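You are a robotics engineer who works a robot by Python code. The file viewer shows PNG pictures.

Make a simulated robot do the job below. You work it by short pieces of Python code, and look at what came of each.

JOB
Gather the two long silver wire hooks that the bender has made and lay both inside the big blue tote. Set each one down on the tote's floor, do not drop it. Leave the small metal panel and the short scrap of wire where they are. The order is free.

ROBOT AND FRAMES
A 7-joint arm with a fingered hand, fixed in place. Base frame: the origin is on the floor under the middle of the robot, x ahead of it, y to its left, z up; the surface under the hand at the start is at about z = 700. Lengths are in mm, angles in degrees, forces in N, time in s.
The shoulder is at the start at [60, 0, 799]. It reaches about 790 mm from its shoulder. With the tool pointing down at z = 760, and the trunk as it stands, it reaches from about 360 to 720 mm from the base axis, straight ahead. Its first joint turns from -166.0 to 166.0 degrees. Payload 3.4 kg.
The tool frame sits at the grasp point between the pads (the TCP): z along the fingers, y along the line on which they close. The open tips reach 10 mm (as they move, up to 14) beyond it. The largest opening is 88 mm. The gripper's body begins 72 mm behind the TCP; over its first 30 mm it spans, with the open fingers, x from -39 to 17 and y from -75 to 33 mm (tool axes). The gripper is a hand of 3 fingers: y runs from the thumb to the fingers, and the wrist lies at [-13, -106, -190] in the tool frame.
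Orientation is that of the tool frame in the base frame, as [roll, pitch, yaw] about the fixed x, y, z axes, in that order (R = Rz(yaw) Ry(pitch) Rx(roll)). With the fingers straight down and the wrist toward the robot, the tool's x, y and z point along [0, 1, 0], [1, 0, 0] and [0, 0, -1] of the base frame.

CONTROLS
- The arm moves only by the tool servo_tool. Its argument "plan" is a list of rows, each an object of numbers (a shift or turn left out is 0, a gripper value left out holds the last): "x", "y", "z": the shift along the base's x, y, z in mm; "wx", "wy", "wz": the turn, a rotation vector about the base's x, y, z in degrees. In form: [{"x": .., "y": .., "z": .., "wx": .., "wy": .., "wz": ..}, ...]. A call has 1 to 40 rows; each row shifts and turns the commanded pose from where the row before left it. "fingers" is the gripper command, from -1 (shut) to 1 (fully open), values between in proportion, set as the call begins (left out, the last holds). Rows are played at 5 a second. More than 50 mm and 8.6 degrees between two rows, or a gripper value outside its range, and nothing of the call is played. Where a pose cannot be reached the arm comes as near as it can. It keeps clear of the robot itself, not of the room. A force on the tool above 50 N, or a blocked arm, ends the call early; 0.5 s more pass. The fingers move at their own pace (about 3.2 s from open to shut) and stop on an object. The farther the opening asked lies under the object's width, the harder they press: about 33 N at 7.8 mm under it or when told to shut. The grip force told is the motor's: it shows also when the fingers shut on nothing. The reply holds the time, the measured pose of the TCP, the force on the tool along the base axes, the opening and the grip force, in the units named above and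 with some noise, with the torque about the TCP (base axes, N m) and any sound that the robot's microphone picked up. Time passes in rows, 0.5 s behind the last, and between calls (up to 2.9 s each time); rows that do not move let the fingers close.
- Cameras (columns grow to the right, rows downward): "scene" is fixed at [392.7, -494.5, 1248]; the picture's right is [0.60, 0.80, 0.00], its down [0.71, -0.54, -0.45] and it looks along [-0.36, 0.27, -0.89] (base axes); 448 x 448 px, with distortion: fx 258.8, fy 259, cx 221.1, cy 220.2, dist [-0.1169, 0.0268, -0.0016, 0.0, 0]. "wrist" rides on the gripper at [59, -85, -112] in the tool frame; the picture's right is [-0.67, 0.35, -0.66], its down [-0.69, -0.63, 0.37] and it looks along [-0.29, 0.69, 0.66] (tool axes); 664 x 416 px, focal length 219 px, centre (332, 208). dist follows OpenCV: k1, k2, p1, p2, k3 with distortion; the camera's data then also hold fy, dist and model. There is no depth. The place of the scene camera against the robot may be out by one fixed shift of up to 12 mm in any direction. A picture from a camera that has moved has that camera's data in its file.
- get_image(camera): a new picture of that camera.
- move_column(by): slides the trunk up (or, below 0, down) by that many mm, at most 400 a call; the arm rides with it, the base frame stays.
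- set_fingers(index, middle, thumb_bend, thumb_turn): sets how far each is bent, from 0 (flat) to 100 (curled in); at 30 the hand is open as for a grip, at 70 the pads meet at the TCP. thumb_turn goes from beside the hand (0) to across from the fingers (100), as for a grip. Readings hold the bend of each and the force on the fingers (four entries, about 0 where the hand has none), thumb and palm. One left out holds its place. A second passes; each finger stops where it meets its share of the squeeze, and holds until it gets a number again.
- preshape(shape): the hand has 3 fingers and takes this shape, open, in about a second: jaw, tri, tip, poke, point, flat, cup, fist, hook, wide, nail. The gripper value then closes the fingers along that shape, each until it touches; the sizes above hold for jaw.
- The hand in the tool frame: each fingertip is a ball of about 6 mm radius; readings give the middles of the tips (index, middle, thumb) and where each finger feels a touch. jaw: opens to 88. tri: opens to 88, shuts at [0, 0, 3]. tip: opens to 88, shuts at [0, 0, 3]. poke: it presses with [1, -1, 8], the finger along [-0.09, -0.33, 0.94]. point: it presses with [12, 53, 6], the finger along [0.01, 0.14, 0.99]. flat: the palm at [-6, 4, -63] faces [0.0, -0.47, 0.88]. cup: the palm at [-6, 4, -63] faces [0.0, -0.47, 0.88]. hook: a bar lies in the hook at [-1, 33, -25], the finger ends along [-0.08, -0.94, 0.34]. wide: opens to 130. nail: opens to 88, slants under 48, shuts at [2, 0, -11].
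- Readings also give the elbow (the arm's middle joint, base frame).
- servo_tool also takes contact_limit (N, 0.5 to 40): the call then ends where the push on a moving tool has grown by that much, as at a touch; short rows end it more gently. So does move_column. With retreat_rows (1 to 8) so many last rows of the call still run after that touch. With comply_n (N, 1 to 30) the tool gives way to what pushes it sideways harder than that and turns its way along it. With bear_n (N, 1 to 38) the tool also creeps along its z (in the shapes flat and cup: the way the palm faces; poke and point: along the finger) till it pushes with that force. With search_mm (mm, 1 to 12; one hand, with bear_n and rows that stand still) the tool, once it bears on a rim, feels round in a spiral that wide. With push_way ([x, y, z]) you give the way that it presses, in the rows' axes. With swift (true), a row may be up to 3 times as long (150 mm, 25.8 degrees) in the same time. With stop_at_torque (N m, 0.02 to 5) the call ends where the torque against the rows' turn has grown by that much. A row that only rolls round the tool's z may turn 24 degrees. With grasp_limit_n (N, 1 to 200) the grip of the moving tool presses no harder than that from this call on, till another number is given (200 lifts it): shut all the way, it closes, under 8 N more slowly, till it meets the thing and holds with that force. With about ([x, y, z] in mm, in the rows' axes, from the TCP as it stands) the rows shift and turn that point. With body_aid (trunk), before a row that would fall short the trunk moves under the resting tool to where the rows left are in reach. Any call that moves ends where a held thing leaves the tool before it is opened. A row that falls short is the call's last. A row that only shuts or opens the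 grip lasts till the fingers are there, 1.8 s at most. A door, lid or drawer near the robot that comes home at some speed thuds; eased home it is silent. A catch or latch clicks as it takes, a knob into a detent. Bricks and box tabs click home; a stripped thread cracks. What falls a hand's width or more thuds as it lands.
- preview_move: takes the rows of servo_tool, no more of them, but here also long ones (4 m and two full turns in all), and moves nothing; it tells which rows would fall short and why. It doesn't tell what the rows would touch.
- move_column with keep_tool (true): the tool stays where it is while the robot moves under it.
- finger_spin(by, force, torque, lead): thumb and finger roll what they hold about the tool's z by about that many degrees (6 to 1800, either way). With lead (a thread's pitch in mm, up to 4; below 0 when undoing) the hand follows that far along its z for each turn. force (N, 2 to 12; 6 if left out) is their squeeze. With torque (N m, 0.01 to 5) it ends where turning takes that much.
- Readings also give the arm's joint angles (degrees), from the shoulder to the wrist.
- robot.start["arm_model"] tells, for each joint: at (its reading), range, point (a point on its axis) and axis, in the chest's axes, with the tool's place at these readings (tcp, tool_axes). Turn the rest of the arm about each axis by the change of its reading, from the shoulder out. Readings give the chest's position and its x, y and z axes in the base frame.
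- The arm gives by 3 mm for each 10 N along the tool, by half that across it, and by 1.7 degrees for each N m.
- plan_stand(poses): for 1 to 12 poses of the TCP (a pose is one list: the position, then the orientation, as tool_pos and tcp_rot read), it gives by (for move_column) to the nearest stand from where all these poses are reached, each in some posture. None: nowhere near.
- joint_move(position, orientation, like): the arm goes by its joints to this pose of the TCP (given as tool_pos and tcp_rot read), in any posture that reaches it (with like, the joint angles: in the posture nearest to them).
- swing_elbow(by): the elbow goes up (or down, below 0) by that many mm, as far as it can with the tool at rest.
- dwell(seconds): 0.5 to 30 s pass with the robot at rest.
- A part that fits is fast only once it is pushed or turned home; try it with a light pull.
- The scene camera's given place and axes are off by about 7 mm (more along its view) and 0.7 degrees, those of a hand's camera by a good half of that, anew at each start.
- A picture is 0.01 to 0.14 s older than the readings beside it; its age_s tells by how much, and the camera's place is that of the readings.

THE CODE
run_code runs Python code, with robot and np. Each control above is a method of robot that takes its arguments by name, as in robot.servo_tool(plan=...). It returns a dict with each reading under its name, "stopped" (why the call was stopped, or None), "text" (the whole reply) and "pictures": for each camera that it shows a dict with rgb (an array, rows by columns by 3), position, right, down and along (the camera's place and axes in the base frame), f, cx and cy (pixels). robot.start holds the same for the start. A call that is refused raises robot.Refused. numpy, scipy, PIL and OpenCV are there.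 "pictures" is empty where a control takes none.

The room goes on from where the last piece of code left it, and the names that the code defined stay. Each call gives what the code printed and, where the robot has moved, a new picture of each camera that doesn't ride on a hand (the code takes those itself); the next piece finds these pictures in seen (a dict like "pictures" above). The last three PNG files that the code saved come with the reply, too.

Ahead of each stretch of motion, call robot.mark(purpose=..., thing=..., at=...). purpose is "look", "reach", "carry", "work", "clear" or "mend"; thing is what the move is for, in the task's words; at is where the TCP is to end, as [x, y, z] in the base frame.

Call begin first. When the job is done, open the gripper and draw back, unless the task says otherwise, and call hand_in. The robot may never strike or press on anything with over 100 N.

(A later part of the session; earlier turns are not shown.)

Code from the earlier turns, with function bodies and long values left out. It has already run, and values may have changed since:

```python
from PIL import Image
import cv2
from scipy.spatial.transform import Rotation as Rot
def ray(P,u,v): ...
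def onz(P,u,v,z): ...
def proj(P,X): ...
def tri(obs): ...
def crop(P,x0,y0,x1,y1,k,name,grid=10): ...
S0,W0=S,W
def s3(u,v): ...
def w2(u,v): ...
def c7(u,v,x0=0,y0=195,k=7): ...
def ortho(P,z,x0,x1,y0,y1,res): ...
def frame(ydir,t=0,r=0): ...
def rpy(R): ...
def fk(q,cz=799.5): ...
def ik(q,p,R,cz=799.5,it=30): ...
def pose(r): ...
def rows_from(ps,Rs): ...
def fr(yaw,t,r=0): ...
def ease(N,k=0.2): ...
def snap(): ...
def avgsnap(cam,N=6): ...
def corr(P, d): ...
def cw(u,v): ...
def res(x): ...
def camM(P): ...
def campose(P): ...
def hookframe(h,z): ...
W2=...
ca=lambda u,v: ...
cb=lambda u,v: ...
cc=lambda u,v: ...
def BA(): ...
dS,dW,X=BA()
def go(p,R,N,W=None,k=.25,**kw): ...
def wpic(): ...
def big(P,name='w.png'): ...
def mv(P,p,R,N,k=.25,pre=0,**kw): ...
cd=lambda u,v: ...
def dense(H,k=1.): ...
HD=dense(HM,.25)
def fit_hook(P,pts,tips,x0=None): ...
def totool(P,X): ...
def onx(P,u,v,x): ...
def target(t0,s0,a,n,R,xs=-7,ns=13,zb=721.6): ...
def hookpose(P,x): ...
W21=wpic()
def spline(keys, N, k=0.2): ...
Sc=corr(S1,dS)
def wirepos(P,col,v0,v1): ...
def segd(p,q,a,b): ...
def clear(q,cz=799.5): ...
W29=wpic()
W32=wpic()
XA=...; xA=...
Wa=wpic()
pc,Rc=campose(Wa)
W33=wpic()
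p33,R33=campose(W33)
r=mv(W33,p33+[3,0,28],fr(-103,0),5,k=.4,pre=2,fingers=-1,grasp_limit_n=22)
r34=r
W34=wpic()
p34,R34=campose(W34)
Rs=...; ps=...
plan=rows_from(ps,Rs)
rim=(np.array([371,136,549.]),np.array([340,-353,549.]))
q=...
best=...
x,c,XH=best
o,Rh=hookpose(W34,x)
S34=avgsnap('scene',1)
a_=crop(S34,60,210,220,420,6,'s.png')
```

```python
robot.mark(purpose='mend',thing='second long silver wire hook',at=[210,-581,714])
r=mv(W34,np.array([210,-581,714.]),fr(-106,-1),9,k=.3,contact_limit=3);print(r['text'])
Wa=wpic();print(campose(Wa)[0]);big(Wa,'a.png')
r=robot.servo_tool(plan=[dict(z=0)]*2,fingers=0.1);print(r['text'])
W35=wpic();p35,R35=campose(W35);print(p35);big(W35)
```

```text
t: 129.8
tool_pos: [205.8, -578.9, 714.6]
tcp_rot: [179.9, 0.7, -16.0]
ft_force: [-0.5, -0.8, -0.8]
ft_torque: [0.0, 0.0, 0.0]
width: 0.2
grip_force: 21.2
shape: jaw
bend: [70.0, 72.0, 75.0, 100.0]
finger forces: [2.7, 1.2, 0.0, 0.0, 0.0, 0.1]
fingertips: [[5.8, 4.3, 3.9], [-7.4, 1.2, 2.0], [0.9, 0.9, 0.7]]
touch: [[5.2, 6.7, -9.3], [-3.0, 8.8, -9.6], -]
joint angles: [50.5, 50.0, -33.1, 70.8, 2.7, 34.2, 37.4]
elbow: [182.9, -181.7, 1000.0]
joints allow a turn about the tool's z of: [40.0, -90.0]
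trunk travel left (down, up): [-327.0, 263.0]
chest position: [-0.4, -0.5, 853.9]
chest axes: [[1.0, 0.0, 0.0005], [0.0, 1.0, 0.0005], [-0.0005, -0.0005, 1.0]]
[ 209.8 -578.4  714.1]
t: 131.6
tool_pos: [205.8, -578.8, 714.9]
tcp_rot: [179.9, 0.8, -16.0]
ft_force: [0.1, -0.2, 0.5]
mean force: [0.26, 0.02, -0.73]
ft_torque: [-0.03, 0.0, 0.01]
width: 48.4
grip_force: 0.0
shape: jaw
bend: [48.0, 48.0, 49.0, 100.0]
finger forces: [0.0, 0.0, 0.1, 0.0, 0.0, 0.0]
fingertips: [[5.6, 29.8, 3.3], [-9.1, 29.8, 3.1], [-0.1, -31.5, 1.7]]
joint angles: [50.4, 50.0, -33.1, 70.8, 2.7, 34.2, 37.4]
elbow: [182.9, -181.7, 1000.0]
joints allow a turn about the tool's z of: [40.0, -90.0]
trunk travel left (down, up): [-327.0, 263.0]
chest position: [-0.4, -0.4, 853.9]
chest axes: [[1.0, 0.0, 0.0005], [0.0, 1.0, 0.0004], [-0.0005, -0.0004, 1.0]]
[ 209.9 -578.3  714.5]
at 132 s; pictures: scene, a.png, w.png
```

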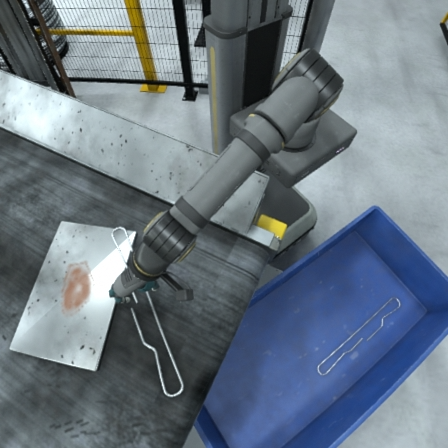

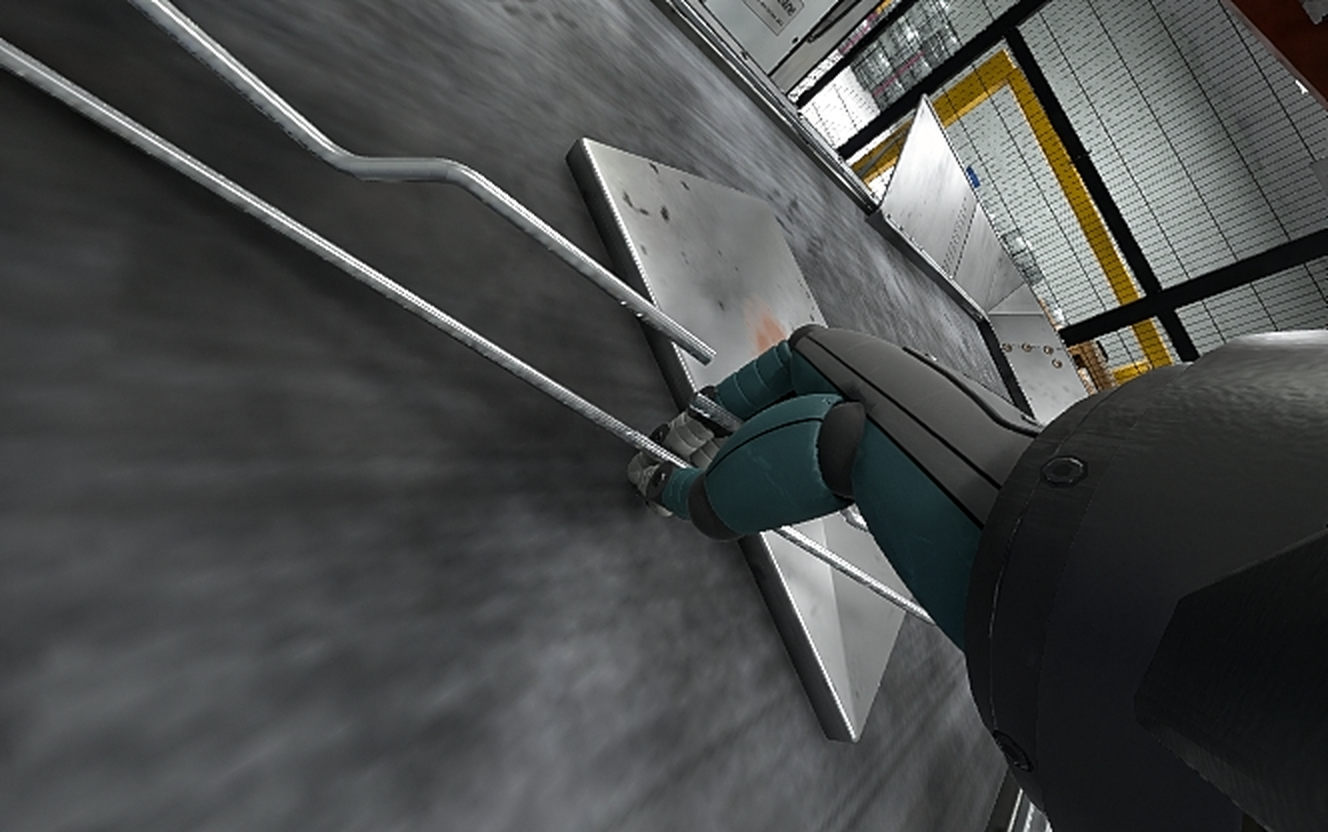

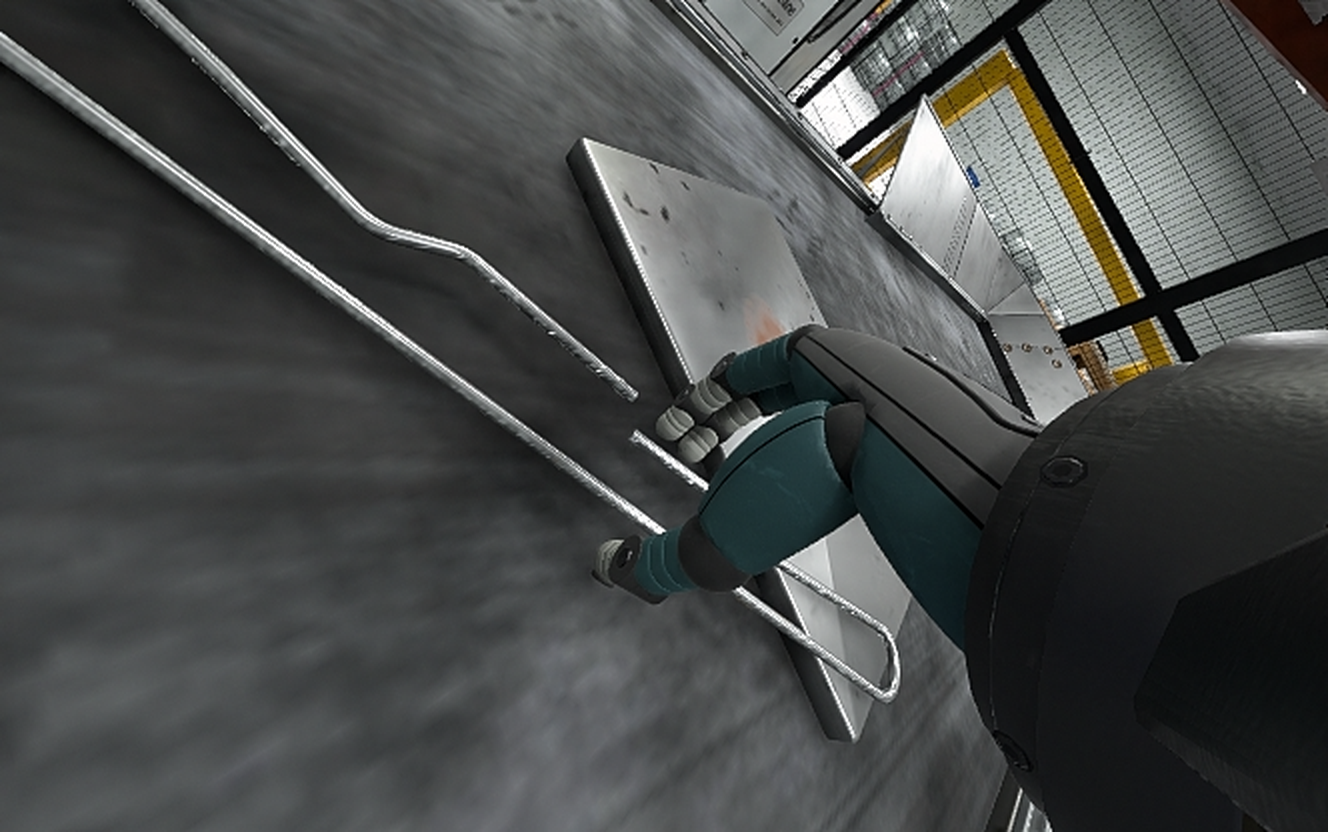

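```python
pts35=[(650,523),(500,412),(300,265),(150,154),(50,82),(170,27),(280,137),(380,228),(460,251),(560,333),(760,612),(820,654),(880,694),(894,672),(882,631),(840,603),(795,573),(690,478)]
for x0 in ([14,-12,3,0,0,-2],[12,-10,5,-3,-2,-3],[15,-14,1,-4,-1,-3]):
    x,c,XH=fit_hook(W35,pts35,[(632,435),(634,398)],x0=x0);print(x,c,XH[[0,8,17]].tolist())
o,Rh=hookpose(W35,x);print(o,rpy(Rh))
XD=o+Rh.apply(HD);s_=XD[:,0]+XD[:,1]+439.5
for i in np.where(np.diff(np.sign(s_)))[0]:print('on edge',HD[i],XD[i])
print('lowest',XD[XD[:,2].argmin()])
crop(W35,250,180,410,340,7,'b.png');
```

```text
[ 14.1 -12.9   4.   -2.4  -1.9  -4.6] 16.22001081294133 [[221.53975173222858, -596.4479079698522, 711.309829752761], [50.80627497533979, -541.4045503806029, 719.547956597517], [411.84558790557446, -614.7850580978748, 700.975583005142]]
[ 14.2 -13.9   2.2  -1.1  -1.6  -4.8] 16.72210527691328 [[222.05708044442676, -595.5311421186931, 712.4526945215954], [51.040587634078776, -541.2627129627263, 719.9263026124256], [412.5324660194764, -612.9901030139259, 703.8695024120354]]
[ 13.9 -12.    5.4  -3.4  -2.2  -4.4] 16.164103270872705 [[221.11365971199191, -597.184830478875, 710.4010569652424], [50.579383402230604, -541.6087753043008, 719.171503296074], [411.2824017810308, -616.1414900736206, 698.7454313199584]]
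[ 226.5 -570.6  708.9] [176.80198507574164, 3.175104663588242, -11.658581873424207]
on edge [-87.7  23.2   0. ] [ 136.2 -575.6  715. ]
on edge [-122.8    0.2    0. ] [ 106.4 -546.   715.7]
lowest [ 411.3 -616.1  698.7]
at 132 s; pictures: b.png
```

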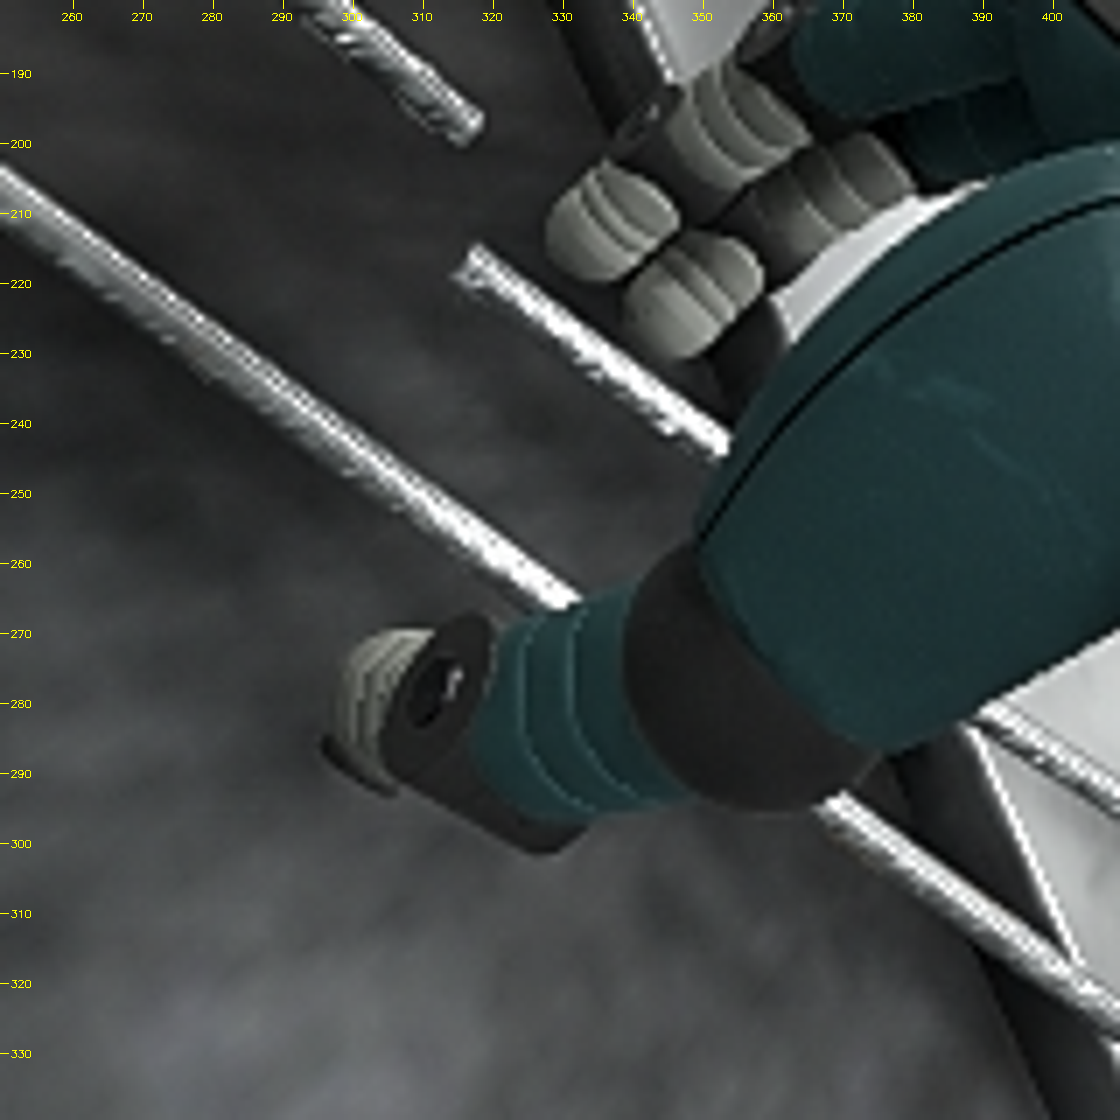

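```python
Rg=Rot.from_euler('xyz',[175.2,8.4,-11.6],degrees=True)
robot.mark(purpose='mend',thing='second long silver wire hook',at=[211,-579,714])
r=mv(W35,np.array([211.2,-578.8,714.5]),Rg,3,k=.4,fingers=-0.1);print(r['text'])
Wa=wpic();pc,Rc=campose(Wa);print(pc,rpy(Rc),'tip in tool',Rc.inv().apply(np.array([221.8,-596,712.3])-pc))
if 713.6<pc[2]<715.1:
    r=robot.servo_tool(plan=[dict(z=0)]*3,fingers=-1,grasp_limit_n=7);print(r['text'])
W36=wpic();p36,R36=campose(W36);print(p36);crop(W36,250,180,410,340,7,'b.png')
```

```text
t: 132.8
tool_pos: [208.8, -580.7, 715.0]
tcp_rot: [174.9, 8.5, -11.6]
ft_force: [-0.1, -0.2, -0.1]
ft_torque: [-0.02, 0.01, 0.01]
width: 39.3
grip_force: 0.2
shape: jaw
bend: [51.0, 52.0, 52.0, 100.0]
finger forces: [0.0, 0.1, 0.1, 0.1, 0.0, 0.0]
fingertips: [[5.1, 27.4, 3.6], [-9.7, 26.6, 3.7], [-0.3, -26.7, 4.0]]
joint angles: [44.5, 51.9, -38.3, 72.6, -3.2, 31.2, 38.5]
elbow: [204.6, -169.1, 994.4]
joints allow a turn about the tool's z of: [40.0, -90.0]
trunk travel left (down, up): [-327.0, 263.0]
chest position: [-0.4, -0.4, 853.9]
chest axes: [[1.0, 0.0, 0.0004], [0.0, 1.0, 0.0003], [-0.0004, -0.0003, 1.0]]
[ 210.5 -580.8  714. ] [174.92034765467528, 8.483205831092661, -11.657233573993762] tip in tool [14.3 12.6  0.7]
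t: 134.1
tool_pos: [208.7, -580.8, 714.9]
tcp_rot: [174.9, 8.5, -11.7]
ft_force: [0.1, -0.9, -1.0]
mean force: [0.16, 0.02, 0.15]
ft_torque: [-0.02, -0.01, 0.01]
width: 28.1
grip_force: 7.3
shape: jaw
bend: [58.0, 57.0, 57.0, 100.0]
finger forces: [4.3, 2.0, 0.0, 0.1, 6.3, 0.0]
fingertips: [[4.9, 18.8, 3.5], [-9.0, 20.4, 3.2], [0.2, -20.3, 2.2]]
touch: [[4.7, 16.0, 2.8], [-8.7, 16.2, 2.8], [0.6, -15.3, 2.9]]
joint angles: [44.5, 51.9, -38.3, 72.6, -3.1, 31.2, 38.5]
elbow: [204.6, -169.1, 994.4]
joints allow a turn about the tool's z of: [40.0, -90.0]
trunk travel left (down, up): [-327.0, 263.0]
chest position: [-0.4, -0.4, 853.8]
chest axes: [[1.0, 0.0, 0.0004], [0.0, 1.0, 0.0004], [-0.0004, -0.0004, 1.0]]
[ 210.4 -581.   713.9]
at 134 s; pictures: scene, b.png
```

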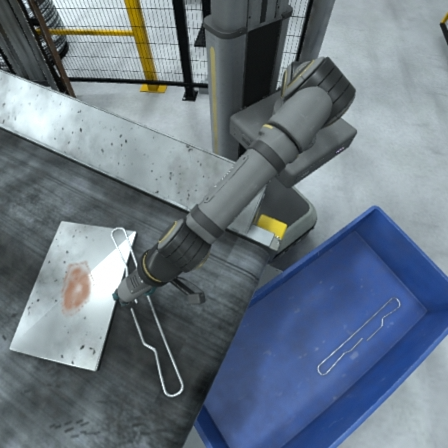

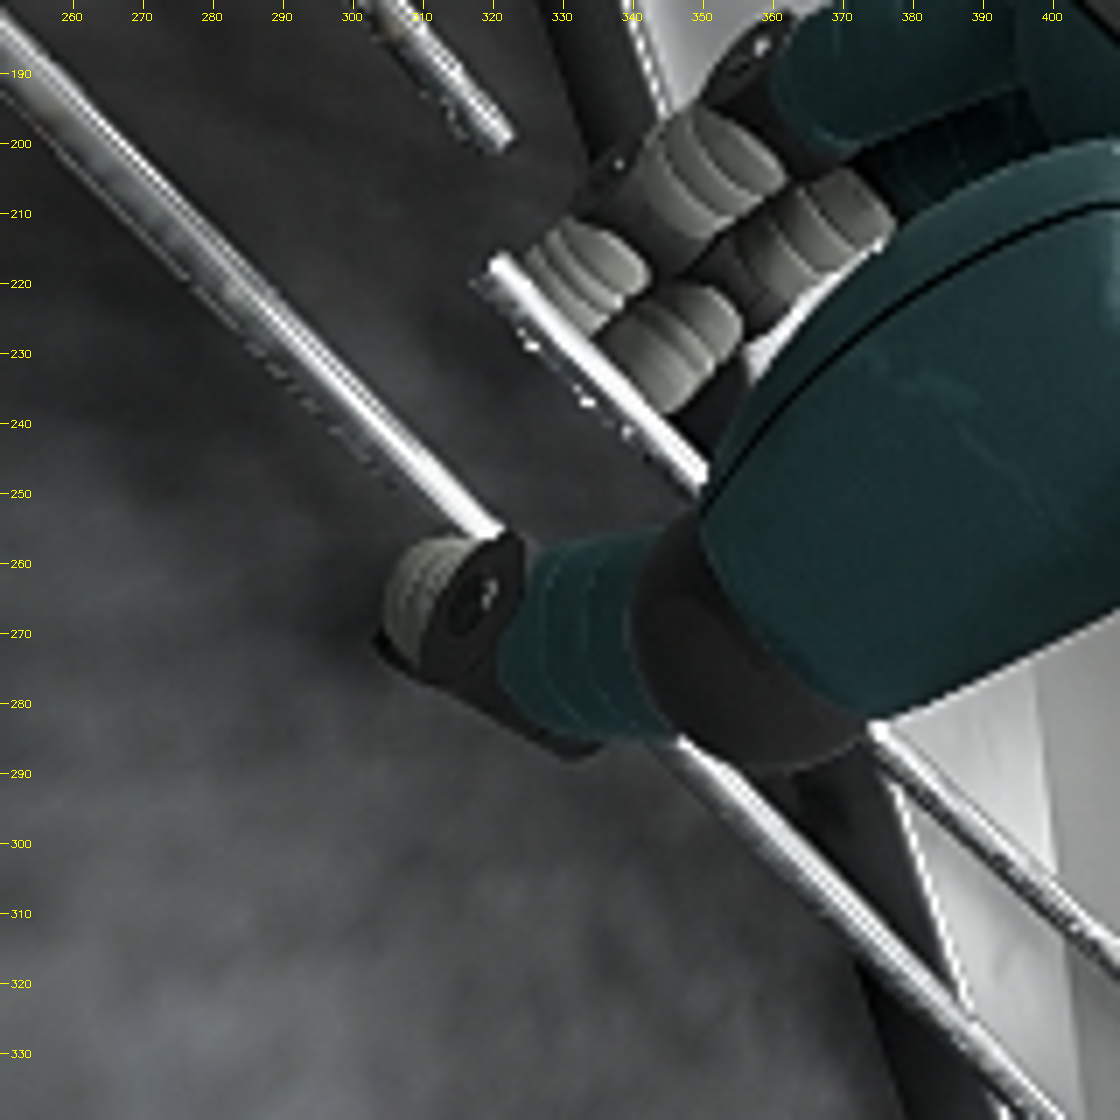

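```python
r=robot.servo_tool(plan=[dict(z=0)]*3,grasp_limit_n=19);print(r['text'])
Wa=wpic();crop(Wa,250,180,410,340,7,'a.png')
if r['width']>21 and r['finger forces'][1]>4 and r['finger forces'][0]>6:
    robot.mark(purpose='carry',thing='second long silver wire hook',at=[565,-145,393])
    r=robot.servo_tool(plan=[dict(z=z) for z in (1.5,2.5,3.5,4.5,5,4.5,3)]);print(r['text'])
r37=r;W37=wpic();p37,R37=campose(W37);print(p37);crop(W37,250,180,410,340,7,'b.png');big(W37)
```

```text
t: 134.8
tool_pos: [208.7, -580.9, 714.8]
tcp_rot: [174.9, 8.5, -11.7]
ft_force: [-0.1, 0.0, -0.3]
mean force: [-0.01, 0.09, -0.03]
ft_torque: [0.03, -0.01, 0.02]
width: 25.9
grip_force: 18.9
shape: jaw
bend: [59.0, 58.0, 57.0, 100.0]
finger forces: [11.1, 5.1, 0.0, 0.1, 16.5, 0.0]
fingertips: [[5.3, 18.0, 3.2], [-8.3, 19.5, 3.3], [0.2, -20.3, 2.2]]
touch: [[4.7, 15.0, 3.3], [-8.9, 16.2, 2.9], [-0.5, -16.1, 2.4]]
joint angles: [44.5, 51.9, -38.3, 72.6, -3.1, 31.1, 38.5]
elbow: [204.6, -169.1, 994.4]
joints allow a turn about the tool's z of: [40.0, -90.0]
trunk travel left (down, up): [-327.0, 263.0]
chest position: [-0.4, -0.5, 853.9]
chest axes: [[1.0, 0.0, 0.0004], [0.0, 1.0, 0.0005], [-0.0004, -0.0005, 1.0]]
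t: 136.7
tool_pos: [208.4, -581.2, 738.3]
tcp_rot: [174.8, 8.5, -11.8]
ft_force: [-0.2, 0.1, -1.3]
ft_torque: [-0.01, 0.04, 0.01]
width: 25.3
grip_force: 19.5
shape: jaw
bend: [59.0, 58.0, 58.0, 100.0]
finger forces: [11.4, 5.4, 0.1, 0.1, 16.8, 0.0]
fingertips: [[5.3, 18.0, 3.2], [-8.3, 19.5, 3.3], [1.3, -19.5, 1.0]]
touch: [[5.6, 15.3, 3.3], [-9.2, 16.1, 3.0], [0.8, -16.5, 2.7]]
joint angles: [44.7, 49.4, -38.4, 71.6, -3.4, 34.0, 37.0]
elbow: [199.9, -165.5, 1002.5]
joints allow a turn about the tool's z of: [40.0, -90.0]
trunk travel left (down, up): [-327.0, 263.0]
chest position: [-0.4, -0.5, 853.9]
chest axes: [[1.0, 0.0, 0.0004], [0.0, 1.0, 0.0005], [-0.0004, -0.0005, 1.0]]
[ 209.4 -580.3  739.5]
at 137 s; pictures: scene, a.png, b.png, w.png
```

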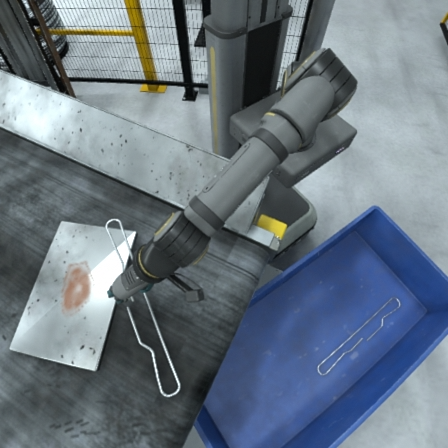

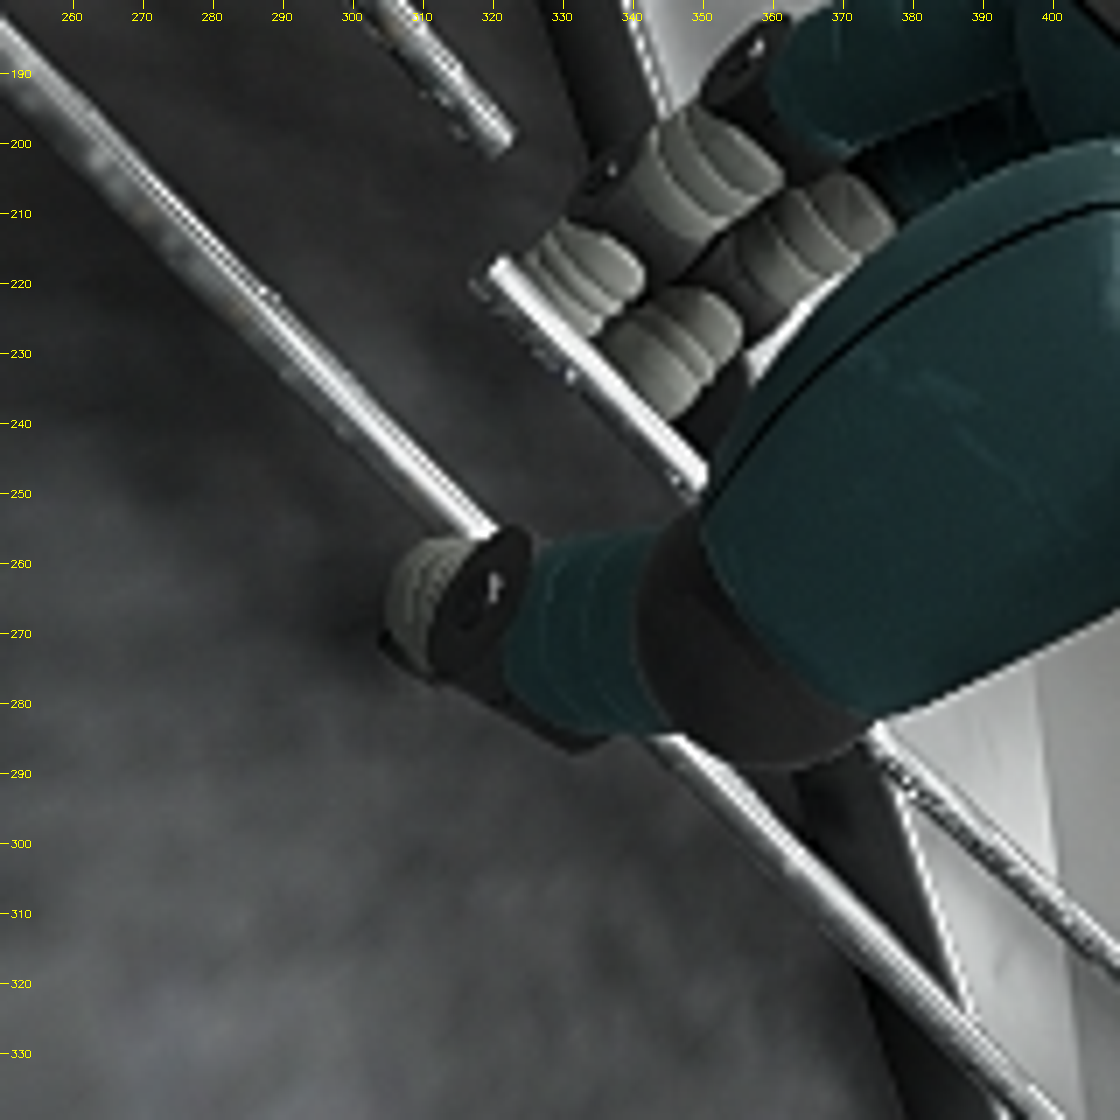

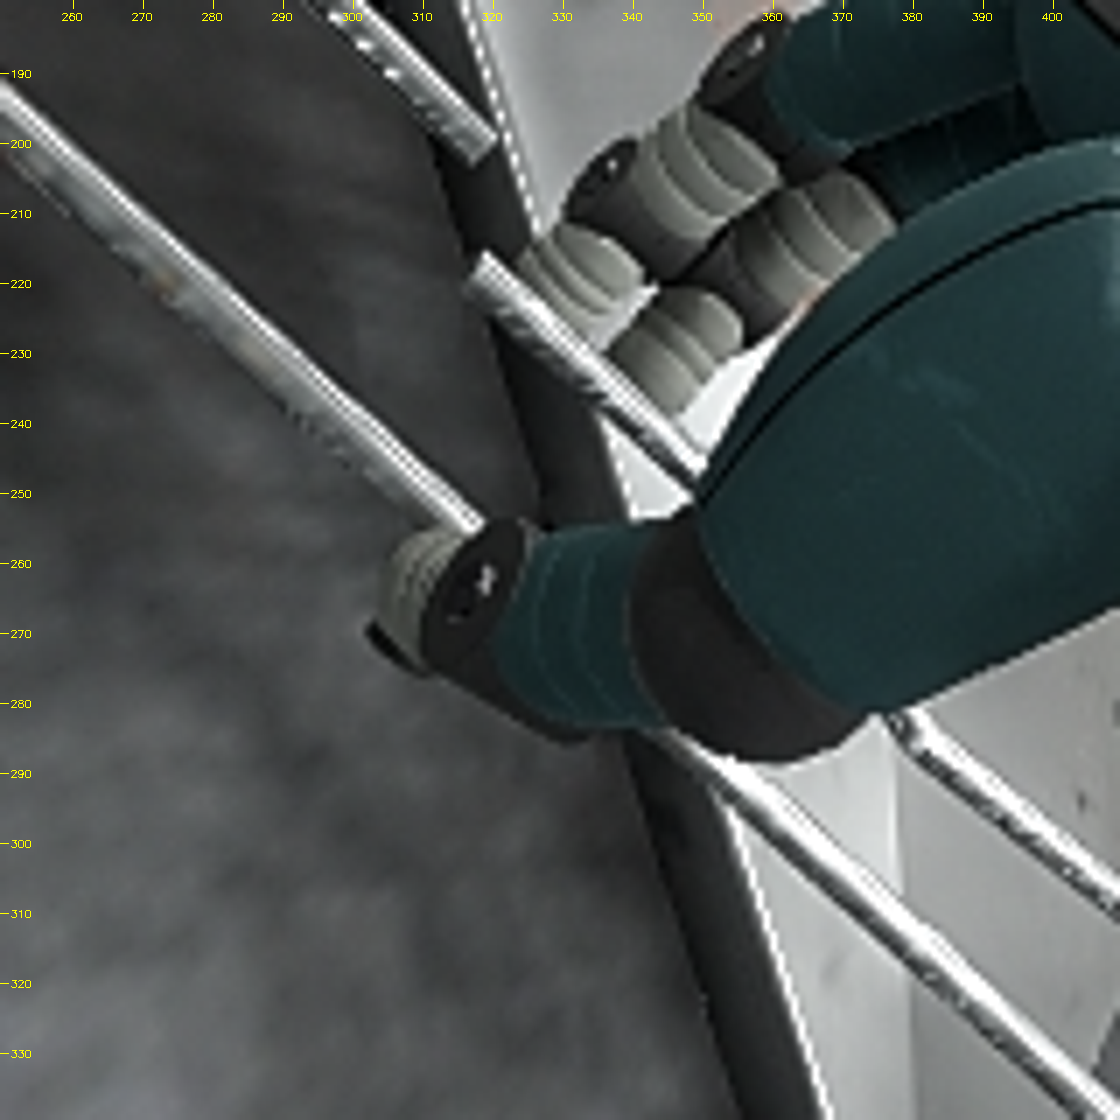

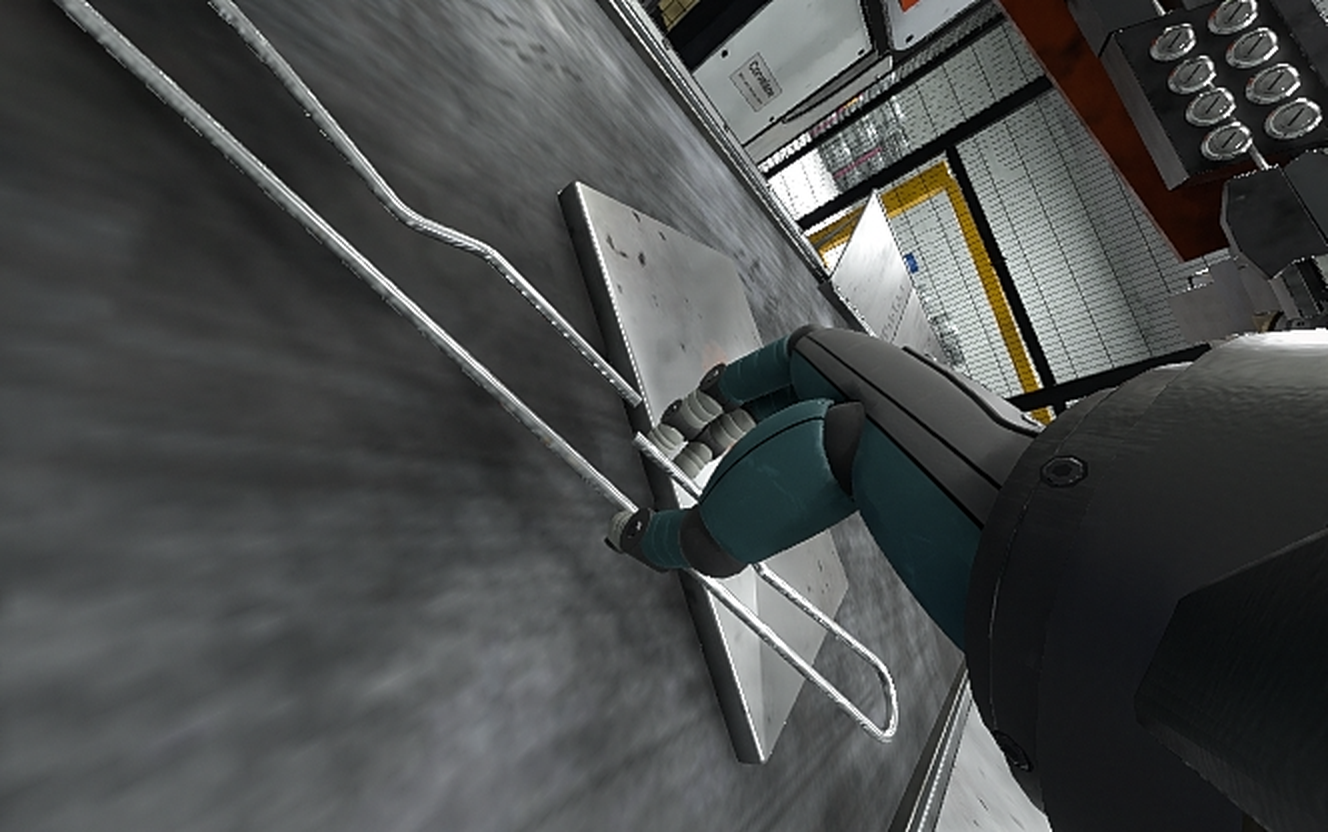

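```python
x,c,XH=fit_hook(W37,[(620,497),(500,392),(300,211),(150,74),(90,20),(240,25),(330,130),(410,219),(485,251),(570,333),(740,614),(820,686),(878,735),(891,710),(880,667),(830,622),(780,583),(685,482)],[(636,436),(638,401)],x0=[14,-14,2,0,0,0]);print(x,c,XH[[0,8,17]])
r=mv(W37,p37+[8,3,4],fr(-100,0),7,k=.4,pre=3,grasp_limit_n=23);print(r['text']);r38=r
W38=wpic();p38,R38=campose(W38);print(p38);crop(W38,250,180,410,340,7,'b.png');big(W38)
for P in (W37,W38,wpic(),wpic()):print(wirepos(P,75,15,70),wirepos(P,150,85,135))
```

```text
[ 15.6 -13.5   1.    2.2  -1.    0.8] 13.687430616502079 [[ 221.2 -596.8  736.4]
 [  53.6 -538.9  764.6]
 [ 408.7 -618.4  704. ]]
t: 138.9
tool_pos: [217.6, -577.7, 741.8]
tcp_rot: [-180.0, 0.0, -10.1]
ft_force: [0.1, 0.0, -1.5]
ft_torque: [0.0, 0.03, -0.01]
width: 23.5
grip_force: 23.2
shape: jaw
bend: [59.0, 58.0, 58.0, 100.0]
finger forces: [14.7, 7.7, 0.0, 0.0, 22.3, 0.0]
fingertips: [[3.2, 18.3, 3.4], [-9.8, 19.3, 2.5], [0.3, -19.1, 2.1]]
touch: [[4.0, 16.3, 2.7], [-8.0, 16.0, 2.6], [0.3, -15.6, 1.9]]
joint angles: [52.5, 45.6, -29.6, 71.2, 3.5, 34.5, 29.7]
elbow: [173.4, -173.3, 1017.0]
joints allow a turn about the tool's z of: [50.0, -80.0]
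trunk travel left (down, up): [-327.0, 263.0]
chest position: [-0.4, -0.5, 853.9]
chest axes: [[1.0, 0.0, 0.0005], [0.0, 1.0, 0.0005], [-0.0005, -0.0005, 1.0]]
[ 218.  -576.5  741.9]
35.33 103.19
38.42 105.37
38.43 105.39
38.42 105.34
at 139 s; pictures: scene, b.png, w.png
```

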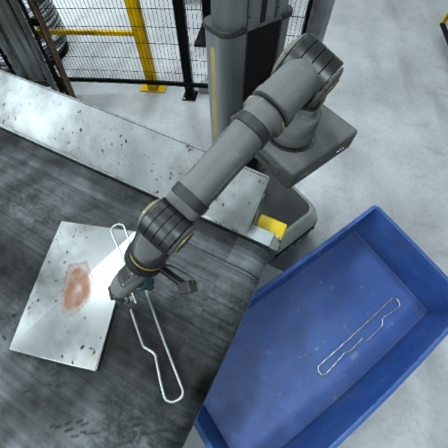

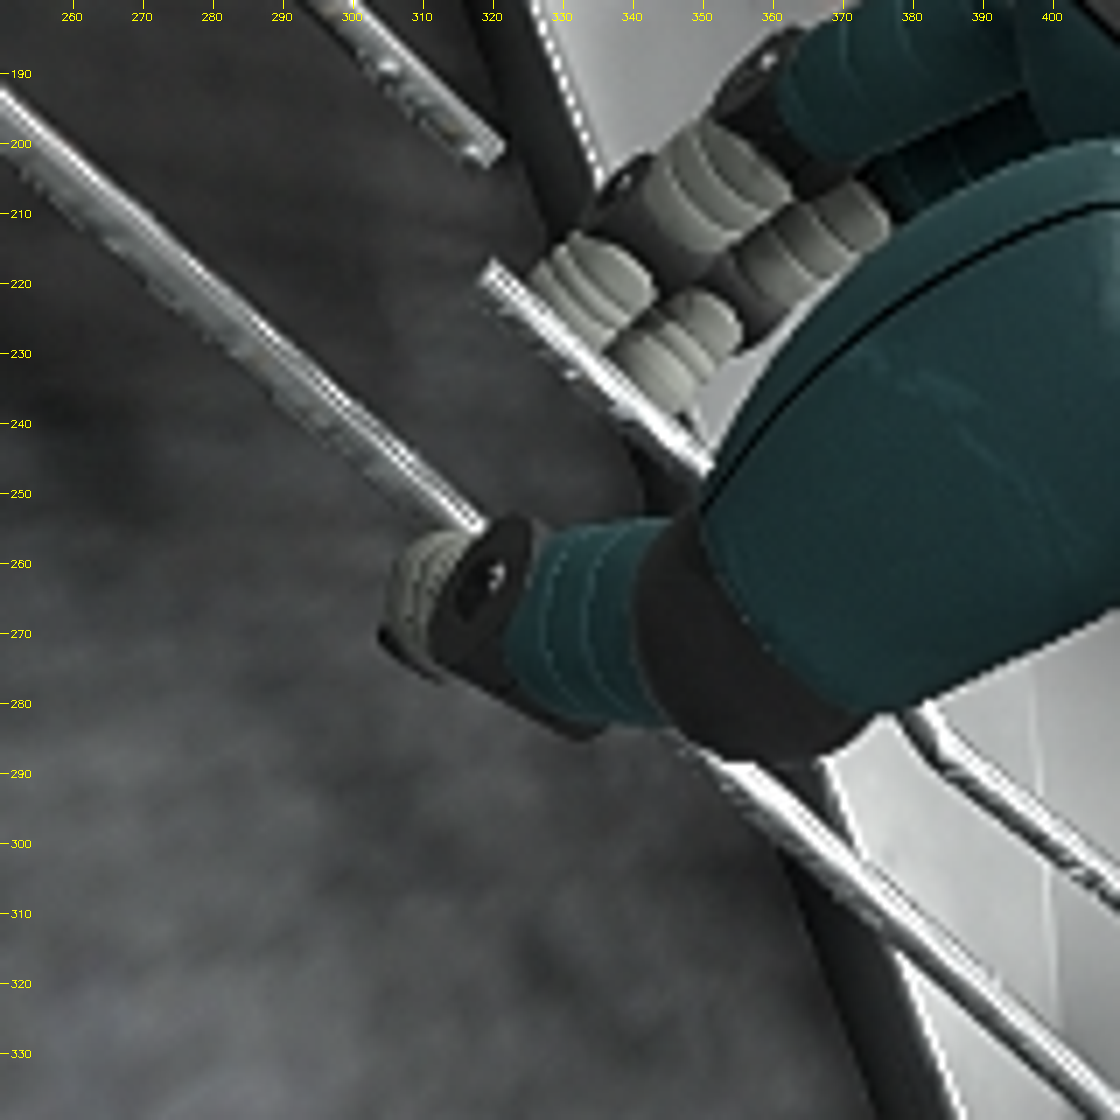

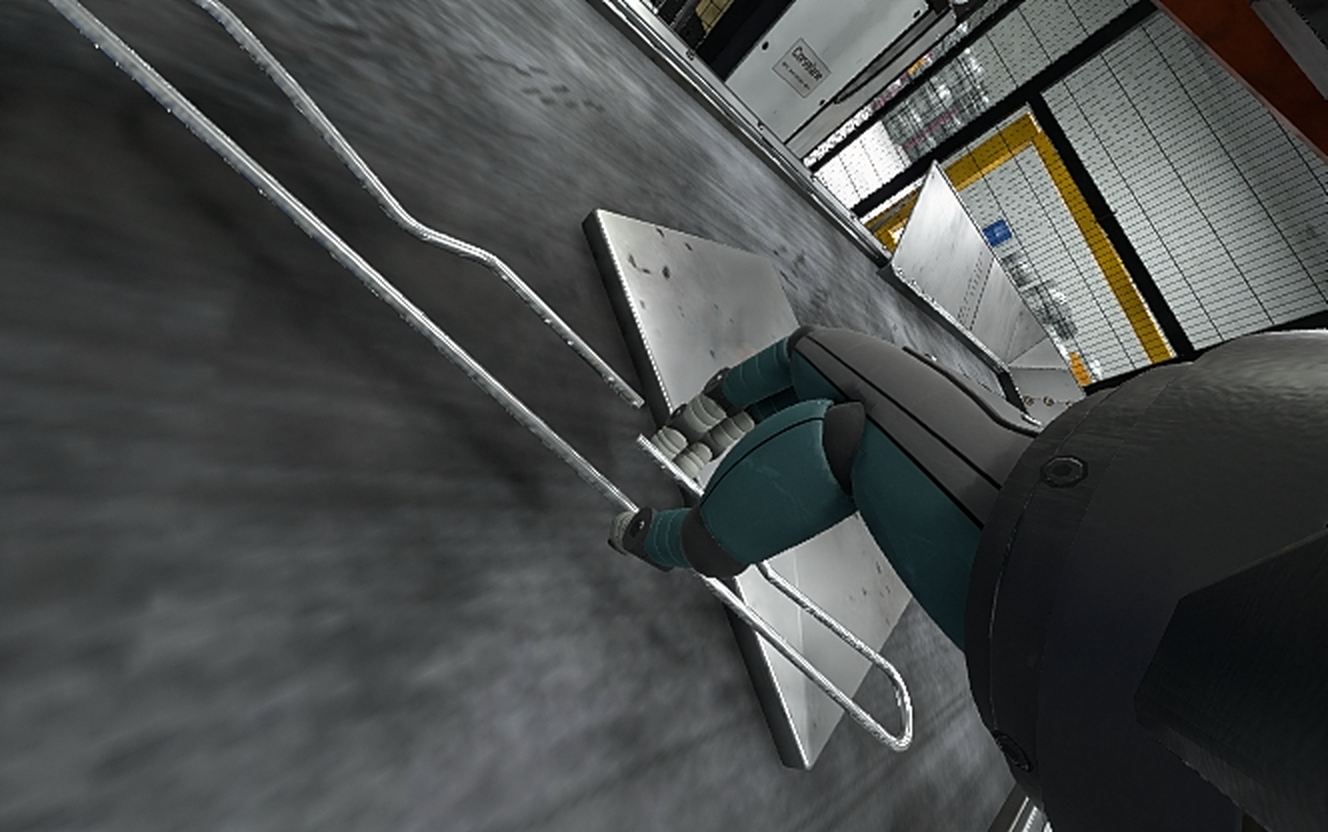

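```python
x,c,XH=fit_hook(W38,[(620,497),(500,393),(300,215),(150,80),(90,27),(235,27),(330,137),(412,225),(488,257),(570,336),(740,608),(820,679),(893,743),(906,715),(893,670),(840,623),(780,580),(685,480)],[(639,439),(641,403)],x0=[14,-14,2,0,-2,0]);print(x,c,XH[[0,8,17]]);x38=x
assert XH[17,2]>718
ps,Rs=spline([[*p38,-100,0],[365,-515,752,-76,1],[500,-370,746,-45,1],[560,-225,685,-17,1],[567,-155,560,-5,1],[567,-148,425,-3.5,.5]],37,.22)
Rs[0]=R38;plan=rows_from(ps,Rs);pv=robot.preview_move(plan=plan+[dict(z=-35)]);assert 'every row is in reach' in pv['text']
robot.mark(purpose='carry',thing='second long silver wire hook',at=[567,-148,393])
r=robot.servo_tool(plan=plan);print(r['text'])
W39=wpic();p39,R39=campose(W39);print(p39);big(W39)
```

```text
[ 13.9 -11.6   3.3   0.4  -3.4   1.7] 10.638146710777251 [[ 228.2 -594.1  738.4]
 [  57.8 -538.2  749. ]
 [ 418.4 -613.3  727.4]]
t: 147.0
tool_pos: [566.0, -149.5, 425.4]
tcp_rot: [179.9, -0.4, 86.4]
ft_force: [0.0, -0.9, -1.8]
ft_torque: [0.01, 0.01, -0.01]
width: 23.3
grip_force: 22.8
shape: jaw
bend: [59.0, 58.0, 60.0, 100.0]
finger forces: [14.4, 7.5, 0.0, 0.0, 22.0, 0.0]
fingertips: [[3.2, 18.3, 3.4], [-9.9, 19.4, 2.9], [-0.7, -19.6, 1.7]]
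touch: [[2.9, 15.5, 2.7], [-10.3, 16.2, 2.5], [-0.4, -15.4, 2.1]]
joint angles: [36.5, 79.4, 19.9, 77.1, -6.4, -7.5, -28.0]
elbow: [276.2, -147.0, 871.5]
joints allow a turn about the tool's z of: [30.0, -60.0]
trunk travel left (down, up): [-327.0, 263.0]
chest position: [0.2, -0.5, 853.3]
chest axes: [[1.0, 0.0, -0.0001], [0.0, 1.0, -0.0001], [0.0001, 0.0001, 1.0]]
[ 565.3 -148.9  426.4]
at 147 s; pictures: scene, w.png
```

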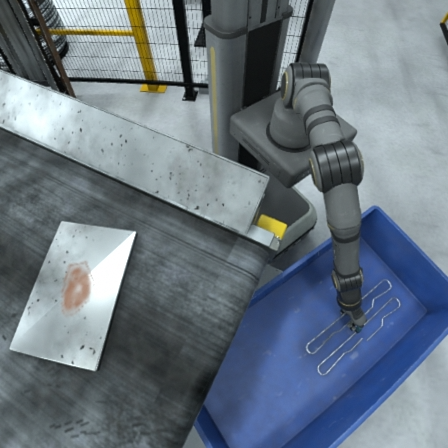

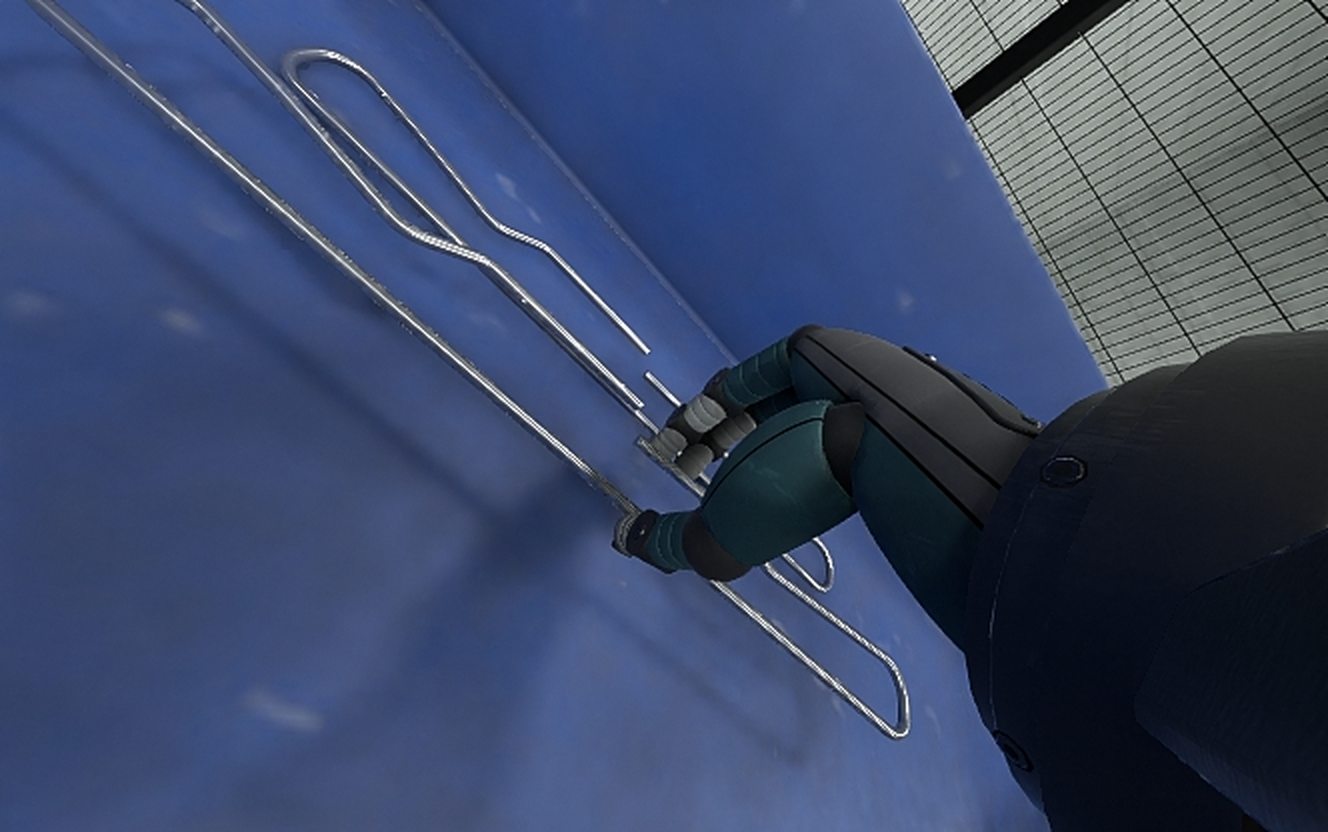

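```python
plan=[dict(z=-5)]*5+[dict(z=-3),dict(z=-2)]+[dict(z=-1.1)]*10
r=robot.servo_tool(plan=plan,contact_limit=3);print(r['text'])
W40=wpic();p40,R40=campose(W40);print(p40);big(W40)
```

```text
t: 149.9
tool_pos: [565.3, -149.4, 394.9]
tcp_rot: [180.0, -0.4, 86.3]
ft_force: [0.7, -0.6, -1.6]
ft_torque: [-0.06, 0.03, 0.04]
width: 23.6
grip_force: 23.1
shape: jaw
bend: [59.0, 58.0, 60.0, 100.0]
finger forces: [14.8, 7.1, 0.1, 0.1, 21.7, 0.0]
fingertips: [[3.2, 18.3, 3.4], [-9.9, 19.4, 2.9], [-1.8, -19.7, 2.3]]
touch: [[2.5, 14.9, 3.4], [-10.7, 16.2, 2.6], [-1.1, -16.7, 2.2]]
joint angles: [36.6, 86.4, 20.6, 70.7, -8.4, -7.6, -28.6]
elbow: [275.3, -145.2, 838.4]
joints allow a turn about the tool's z of: [30.0, -50.0]
trunk travel left (down, up): [-327.0, 263.0]
chest position: [0.2, -0.5, 853.2]
chest axes: [[1.0, 0.0, -0.0001], [0.0, 1.0, -0.0001], [0.0001, 0.0001, 1.0]]
stopped in row 12: the force on the tool changed by as much as was asked; the commanded pose now lies on the row's line, as far along as the tool got
[ 566.  -149.3  394.2]
at 150 s; pictures: scene, w.png
```

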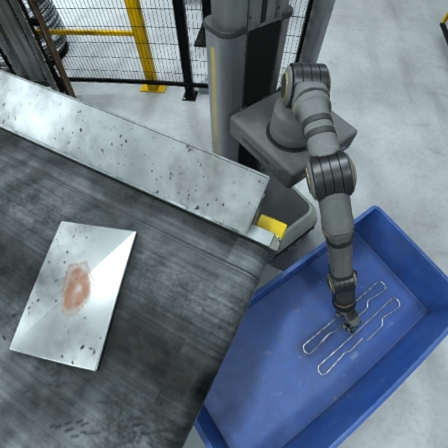

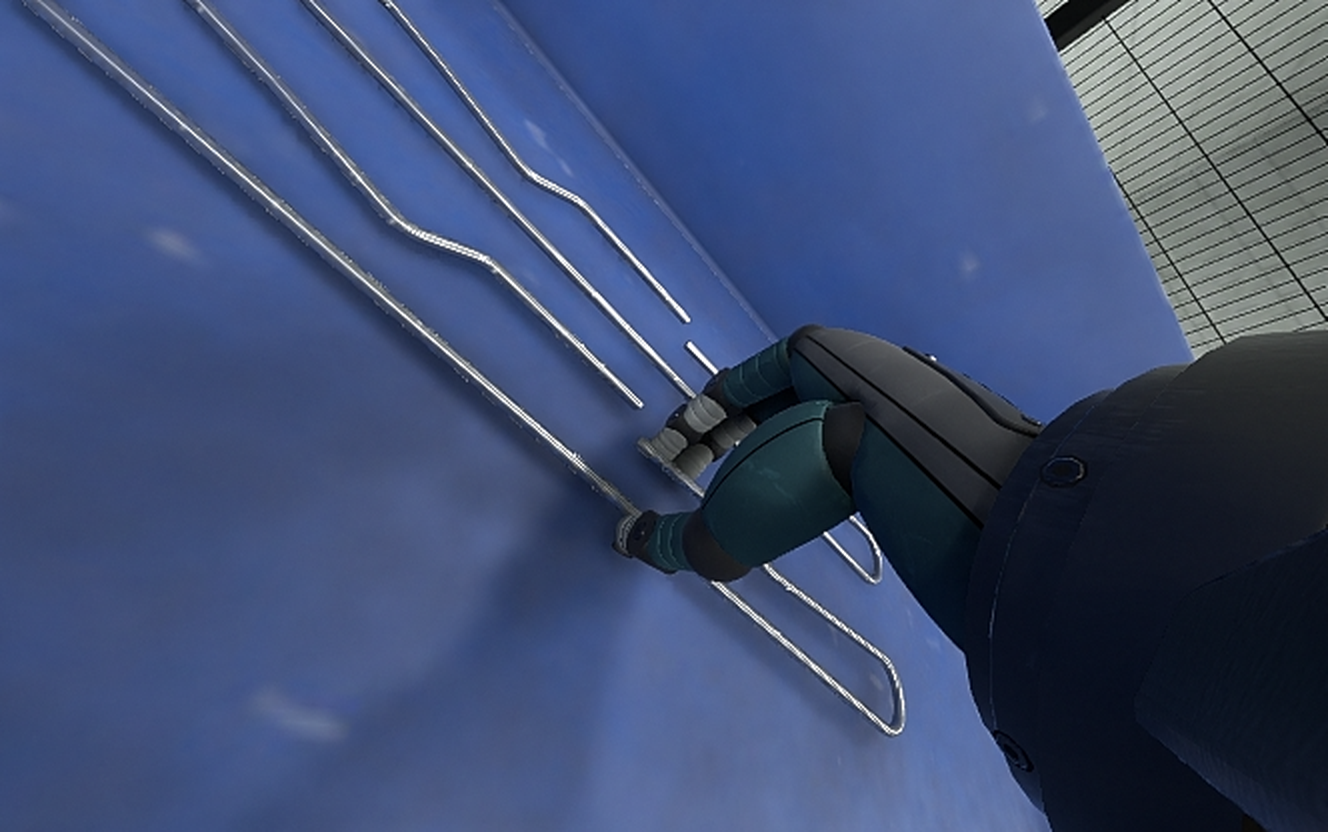

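```python
robot.mark(purpose='clear',thing='second long silver wire hook',at=[545,-140,680])
r=robot.servo_tool(plan=[dict(z=0)],fingers=0.0);print(r['text'])
assert r['width']>38
r=mv(wpic(),np.array([545,-140,680.]),fr(-3.5,0),10,k=.2,fingers=1);print(r['text'])
Wf=wpic();big(Wf);Sf=avgsnap('scene',1)
Image.fromarray(Sf['rgb']).resize((1344,1344),Image.LANCZOS).save('s.png')
Image.fromarray((Sf['rgb']*.5+S0['rgb']*.5).astype('u1')).resize((1120,1120),Image.LANCZOS).save('a.png')
print('scrap',onz(corr(W2,dW),*w2(657,252),703),onz(corr(W29,dW),*w2(1046,320),703))
```

```text
t: 151.6
tool_pos: [565.4, -149.4, 394.7]
tcp_rot: [180.0, -0.4, 86.3]
ft_force: [0.2, 1.0, 1.1]
mean force: [0.03, 0.04, 0.38]
ft_torque: [0.03, -0.02, -0.02]
width: 44.5
grip_force: 6.2
shape: jaw
bend: [49.0, 50.0, 50.0, 100.0]
finger forces: [0.0, 0.0, 0.0, 0.0, 0.5, 0.1]
fingertips: [[4.9, 28.7, 3.7], [-9.2, 28.0, 2.5], [0.2, -28.2, 1.9]]
touch: [-, -, [3.2, -31.6, 10.0]]
joint angles: [36.6, 86.5, 20.7, 70.6, -8.4, -7.6, -28.6]
elbow: [278.4, -142.2, 838.2]
joints allow a turn about the tool's z of: [30.0, -50.0]
trunk travel left (down, up): [-327.0, 263.0]
chest position: [0.1, -0.5, 853.3]
chest axes: [[1.0, 0.0, 0.0001], [0.0, 1.0, -0.0001], [-0.0001, 0.0001, 1.0]]
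t: 154.6
tool_pos: [543.9, -139.1, 681.5]
tcp_rot: [180.0, -0.3, 86.4]
ft_force: [0.4, 0.2, 0.2]
ft_torque: [0.0, 0.0, 0.03]
width: 82.7
grip_force: 0.0
shape: jaw
bend: [30.0, 30.0, 34.0, 98.0]
finger forces: [0.1, 0.1, 0.0, 0.1, 0.0, 0.0]
fingertips: [[5.2, 48.9, 2.4], [-8.9, 50.0, 3.3], [-0.6, -50.0, 1.0]]
joint angles: [41.7, 32.0, 24.5, 104.7, 0.4, 10.5, -21.2]
elbow: [191.1, -97.9, 1056.5]
joints allow a turn about the tool's z of: [140.0, -100.0]
trunk travel left (down, up): [-327.0, 263.0]
chest position: [-0.1, -0.4, 853.3]
chest axes: [[1.0, 0.0, 0.0002], [0.0, 1.0, -0.0002], [-0.0002, 0.0002, 1.0]]
scrap [ -93.4 -873.9  703. ] [ -89.7 -868.2  703. ]
at 155 s; pictures: scene, w.png, s.png, a.png
```

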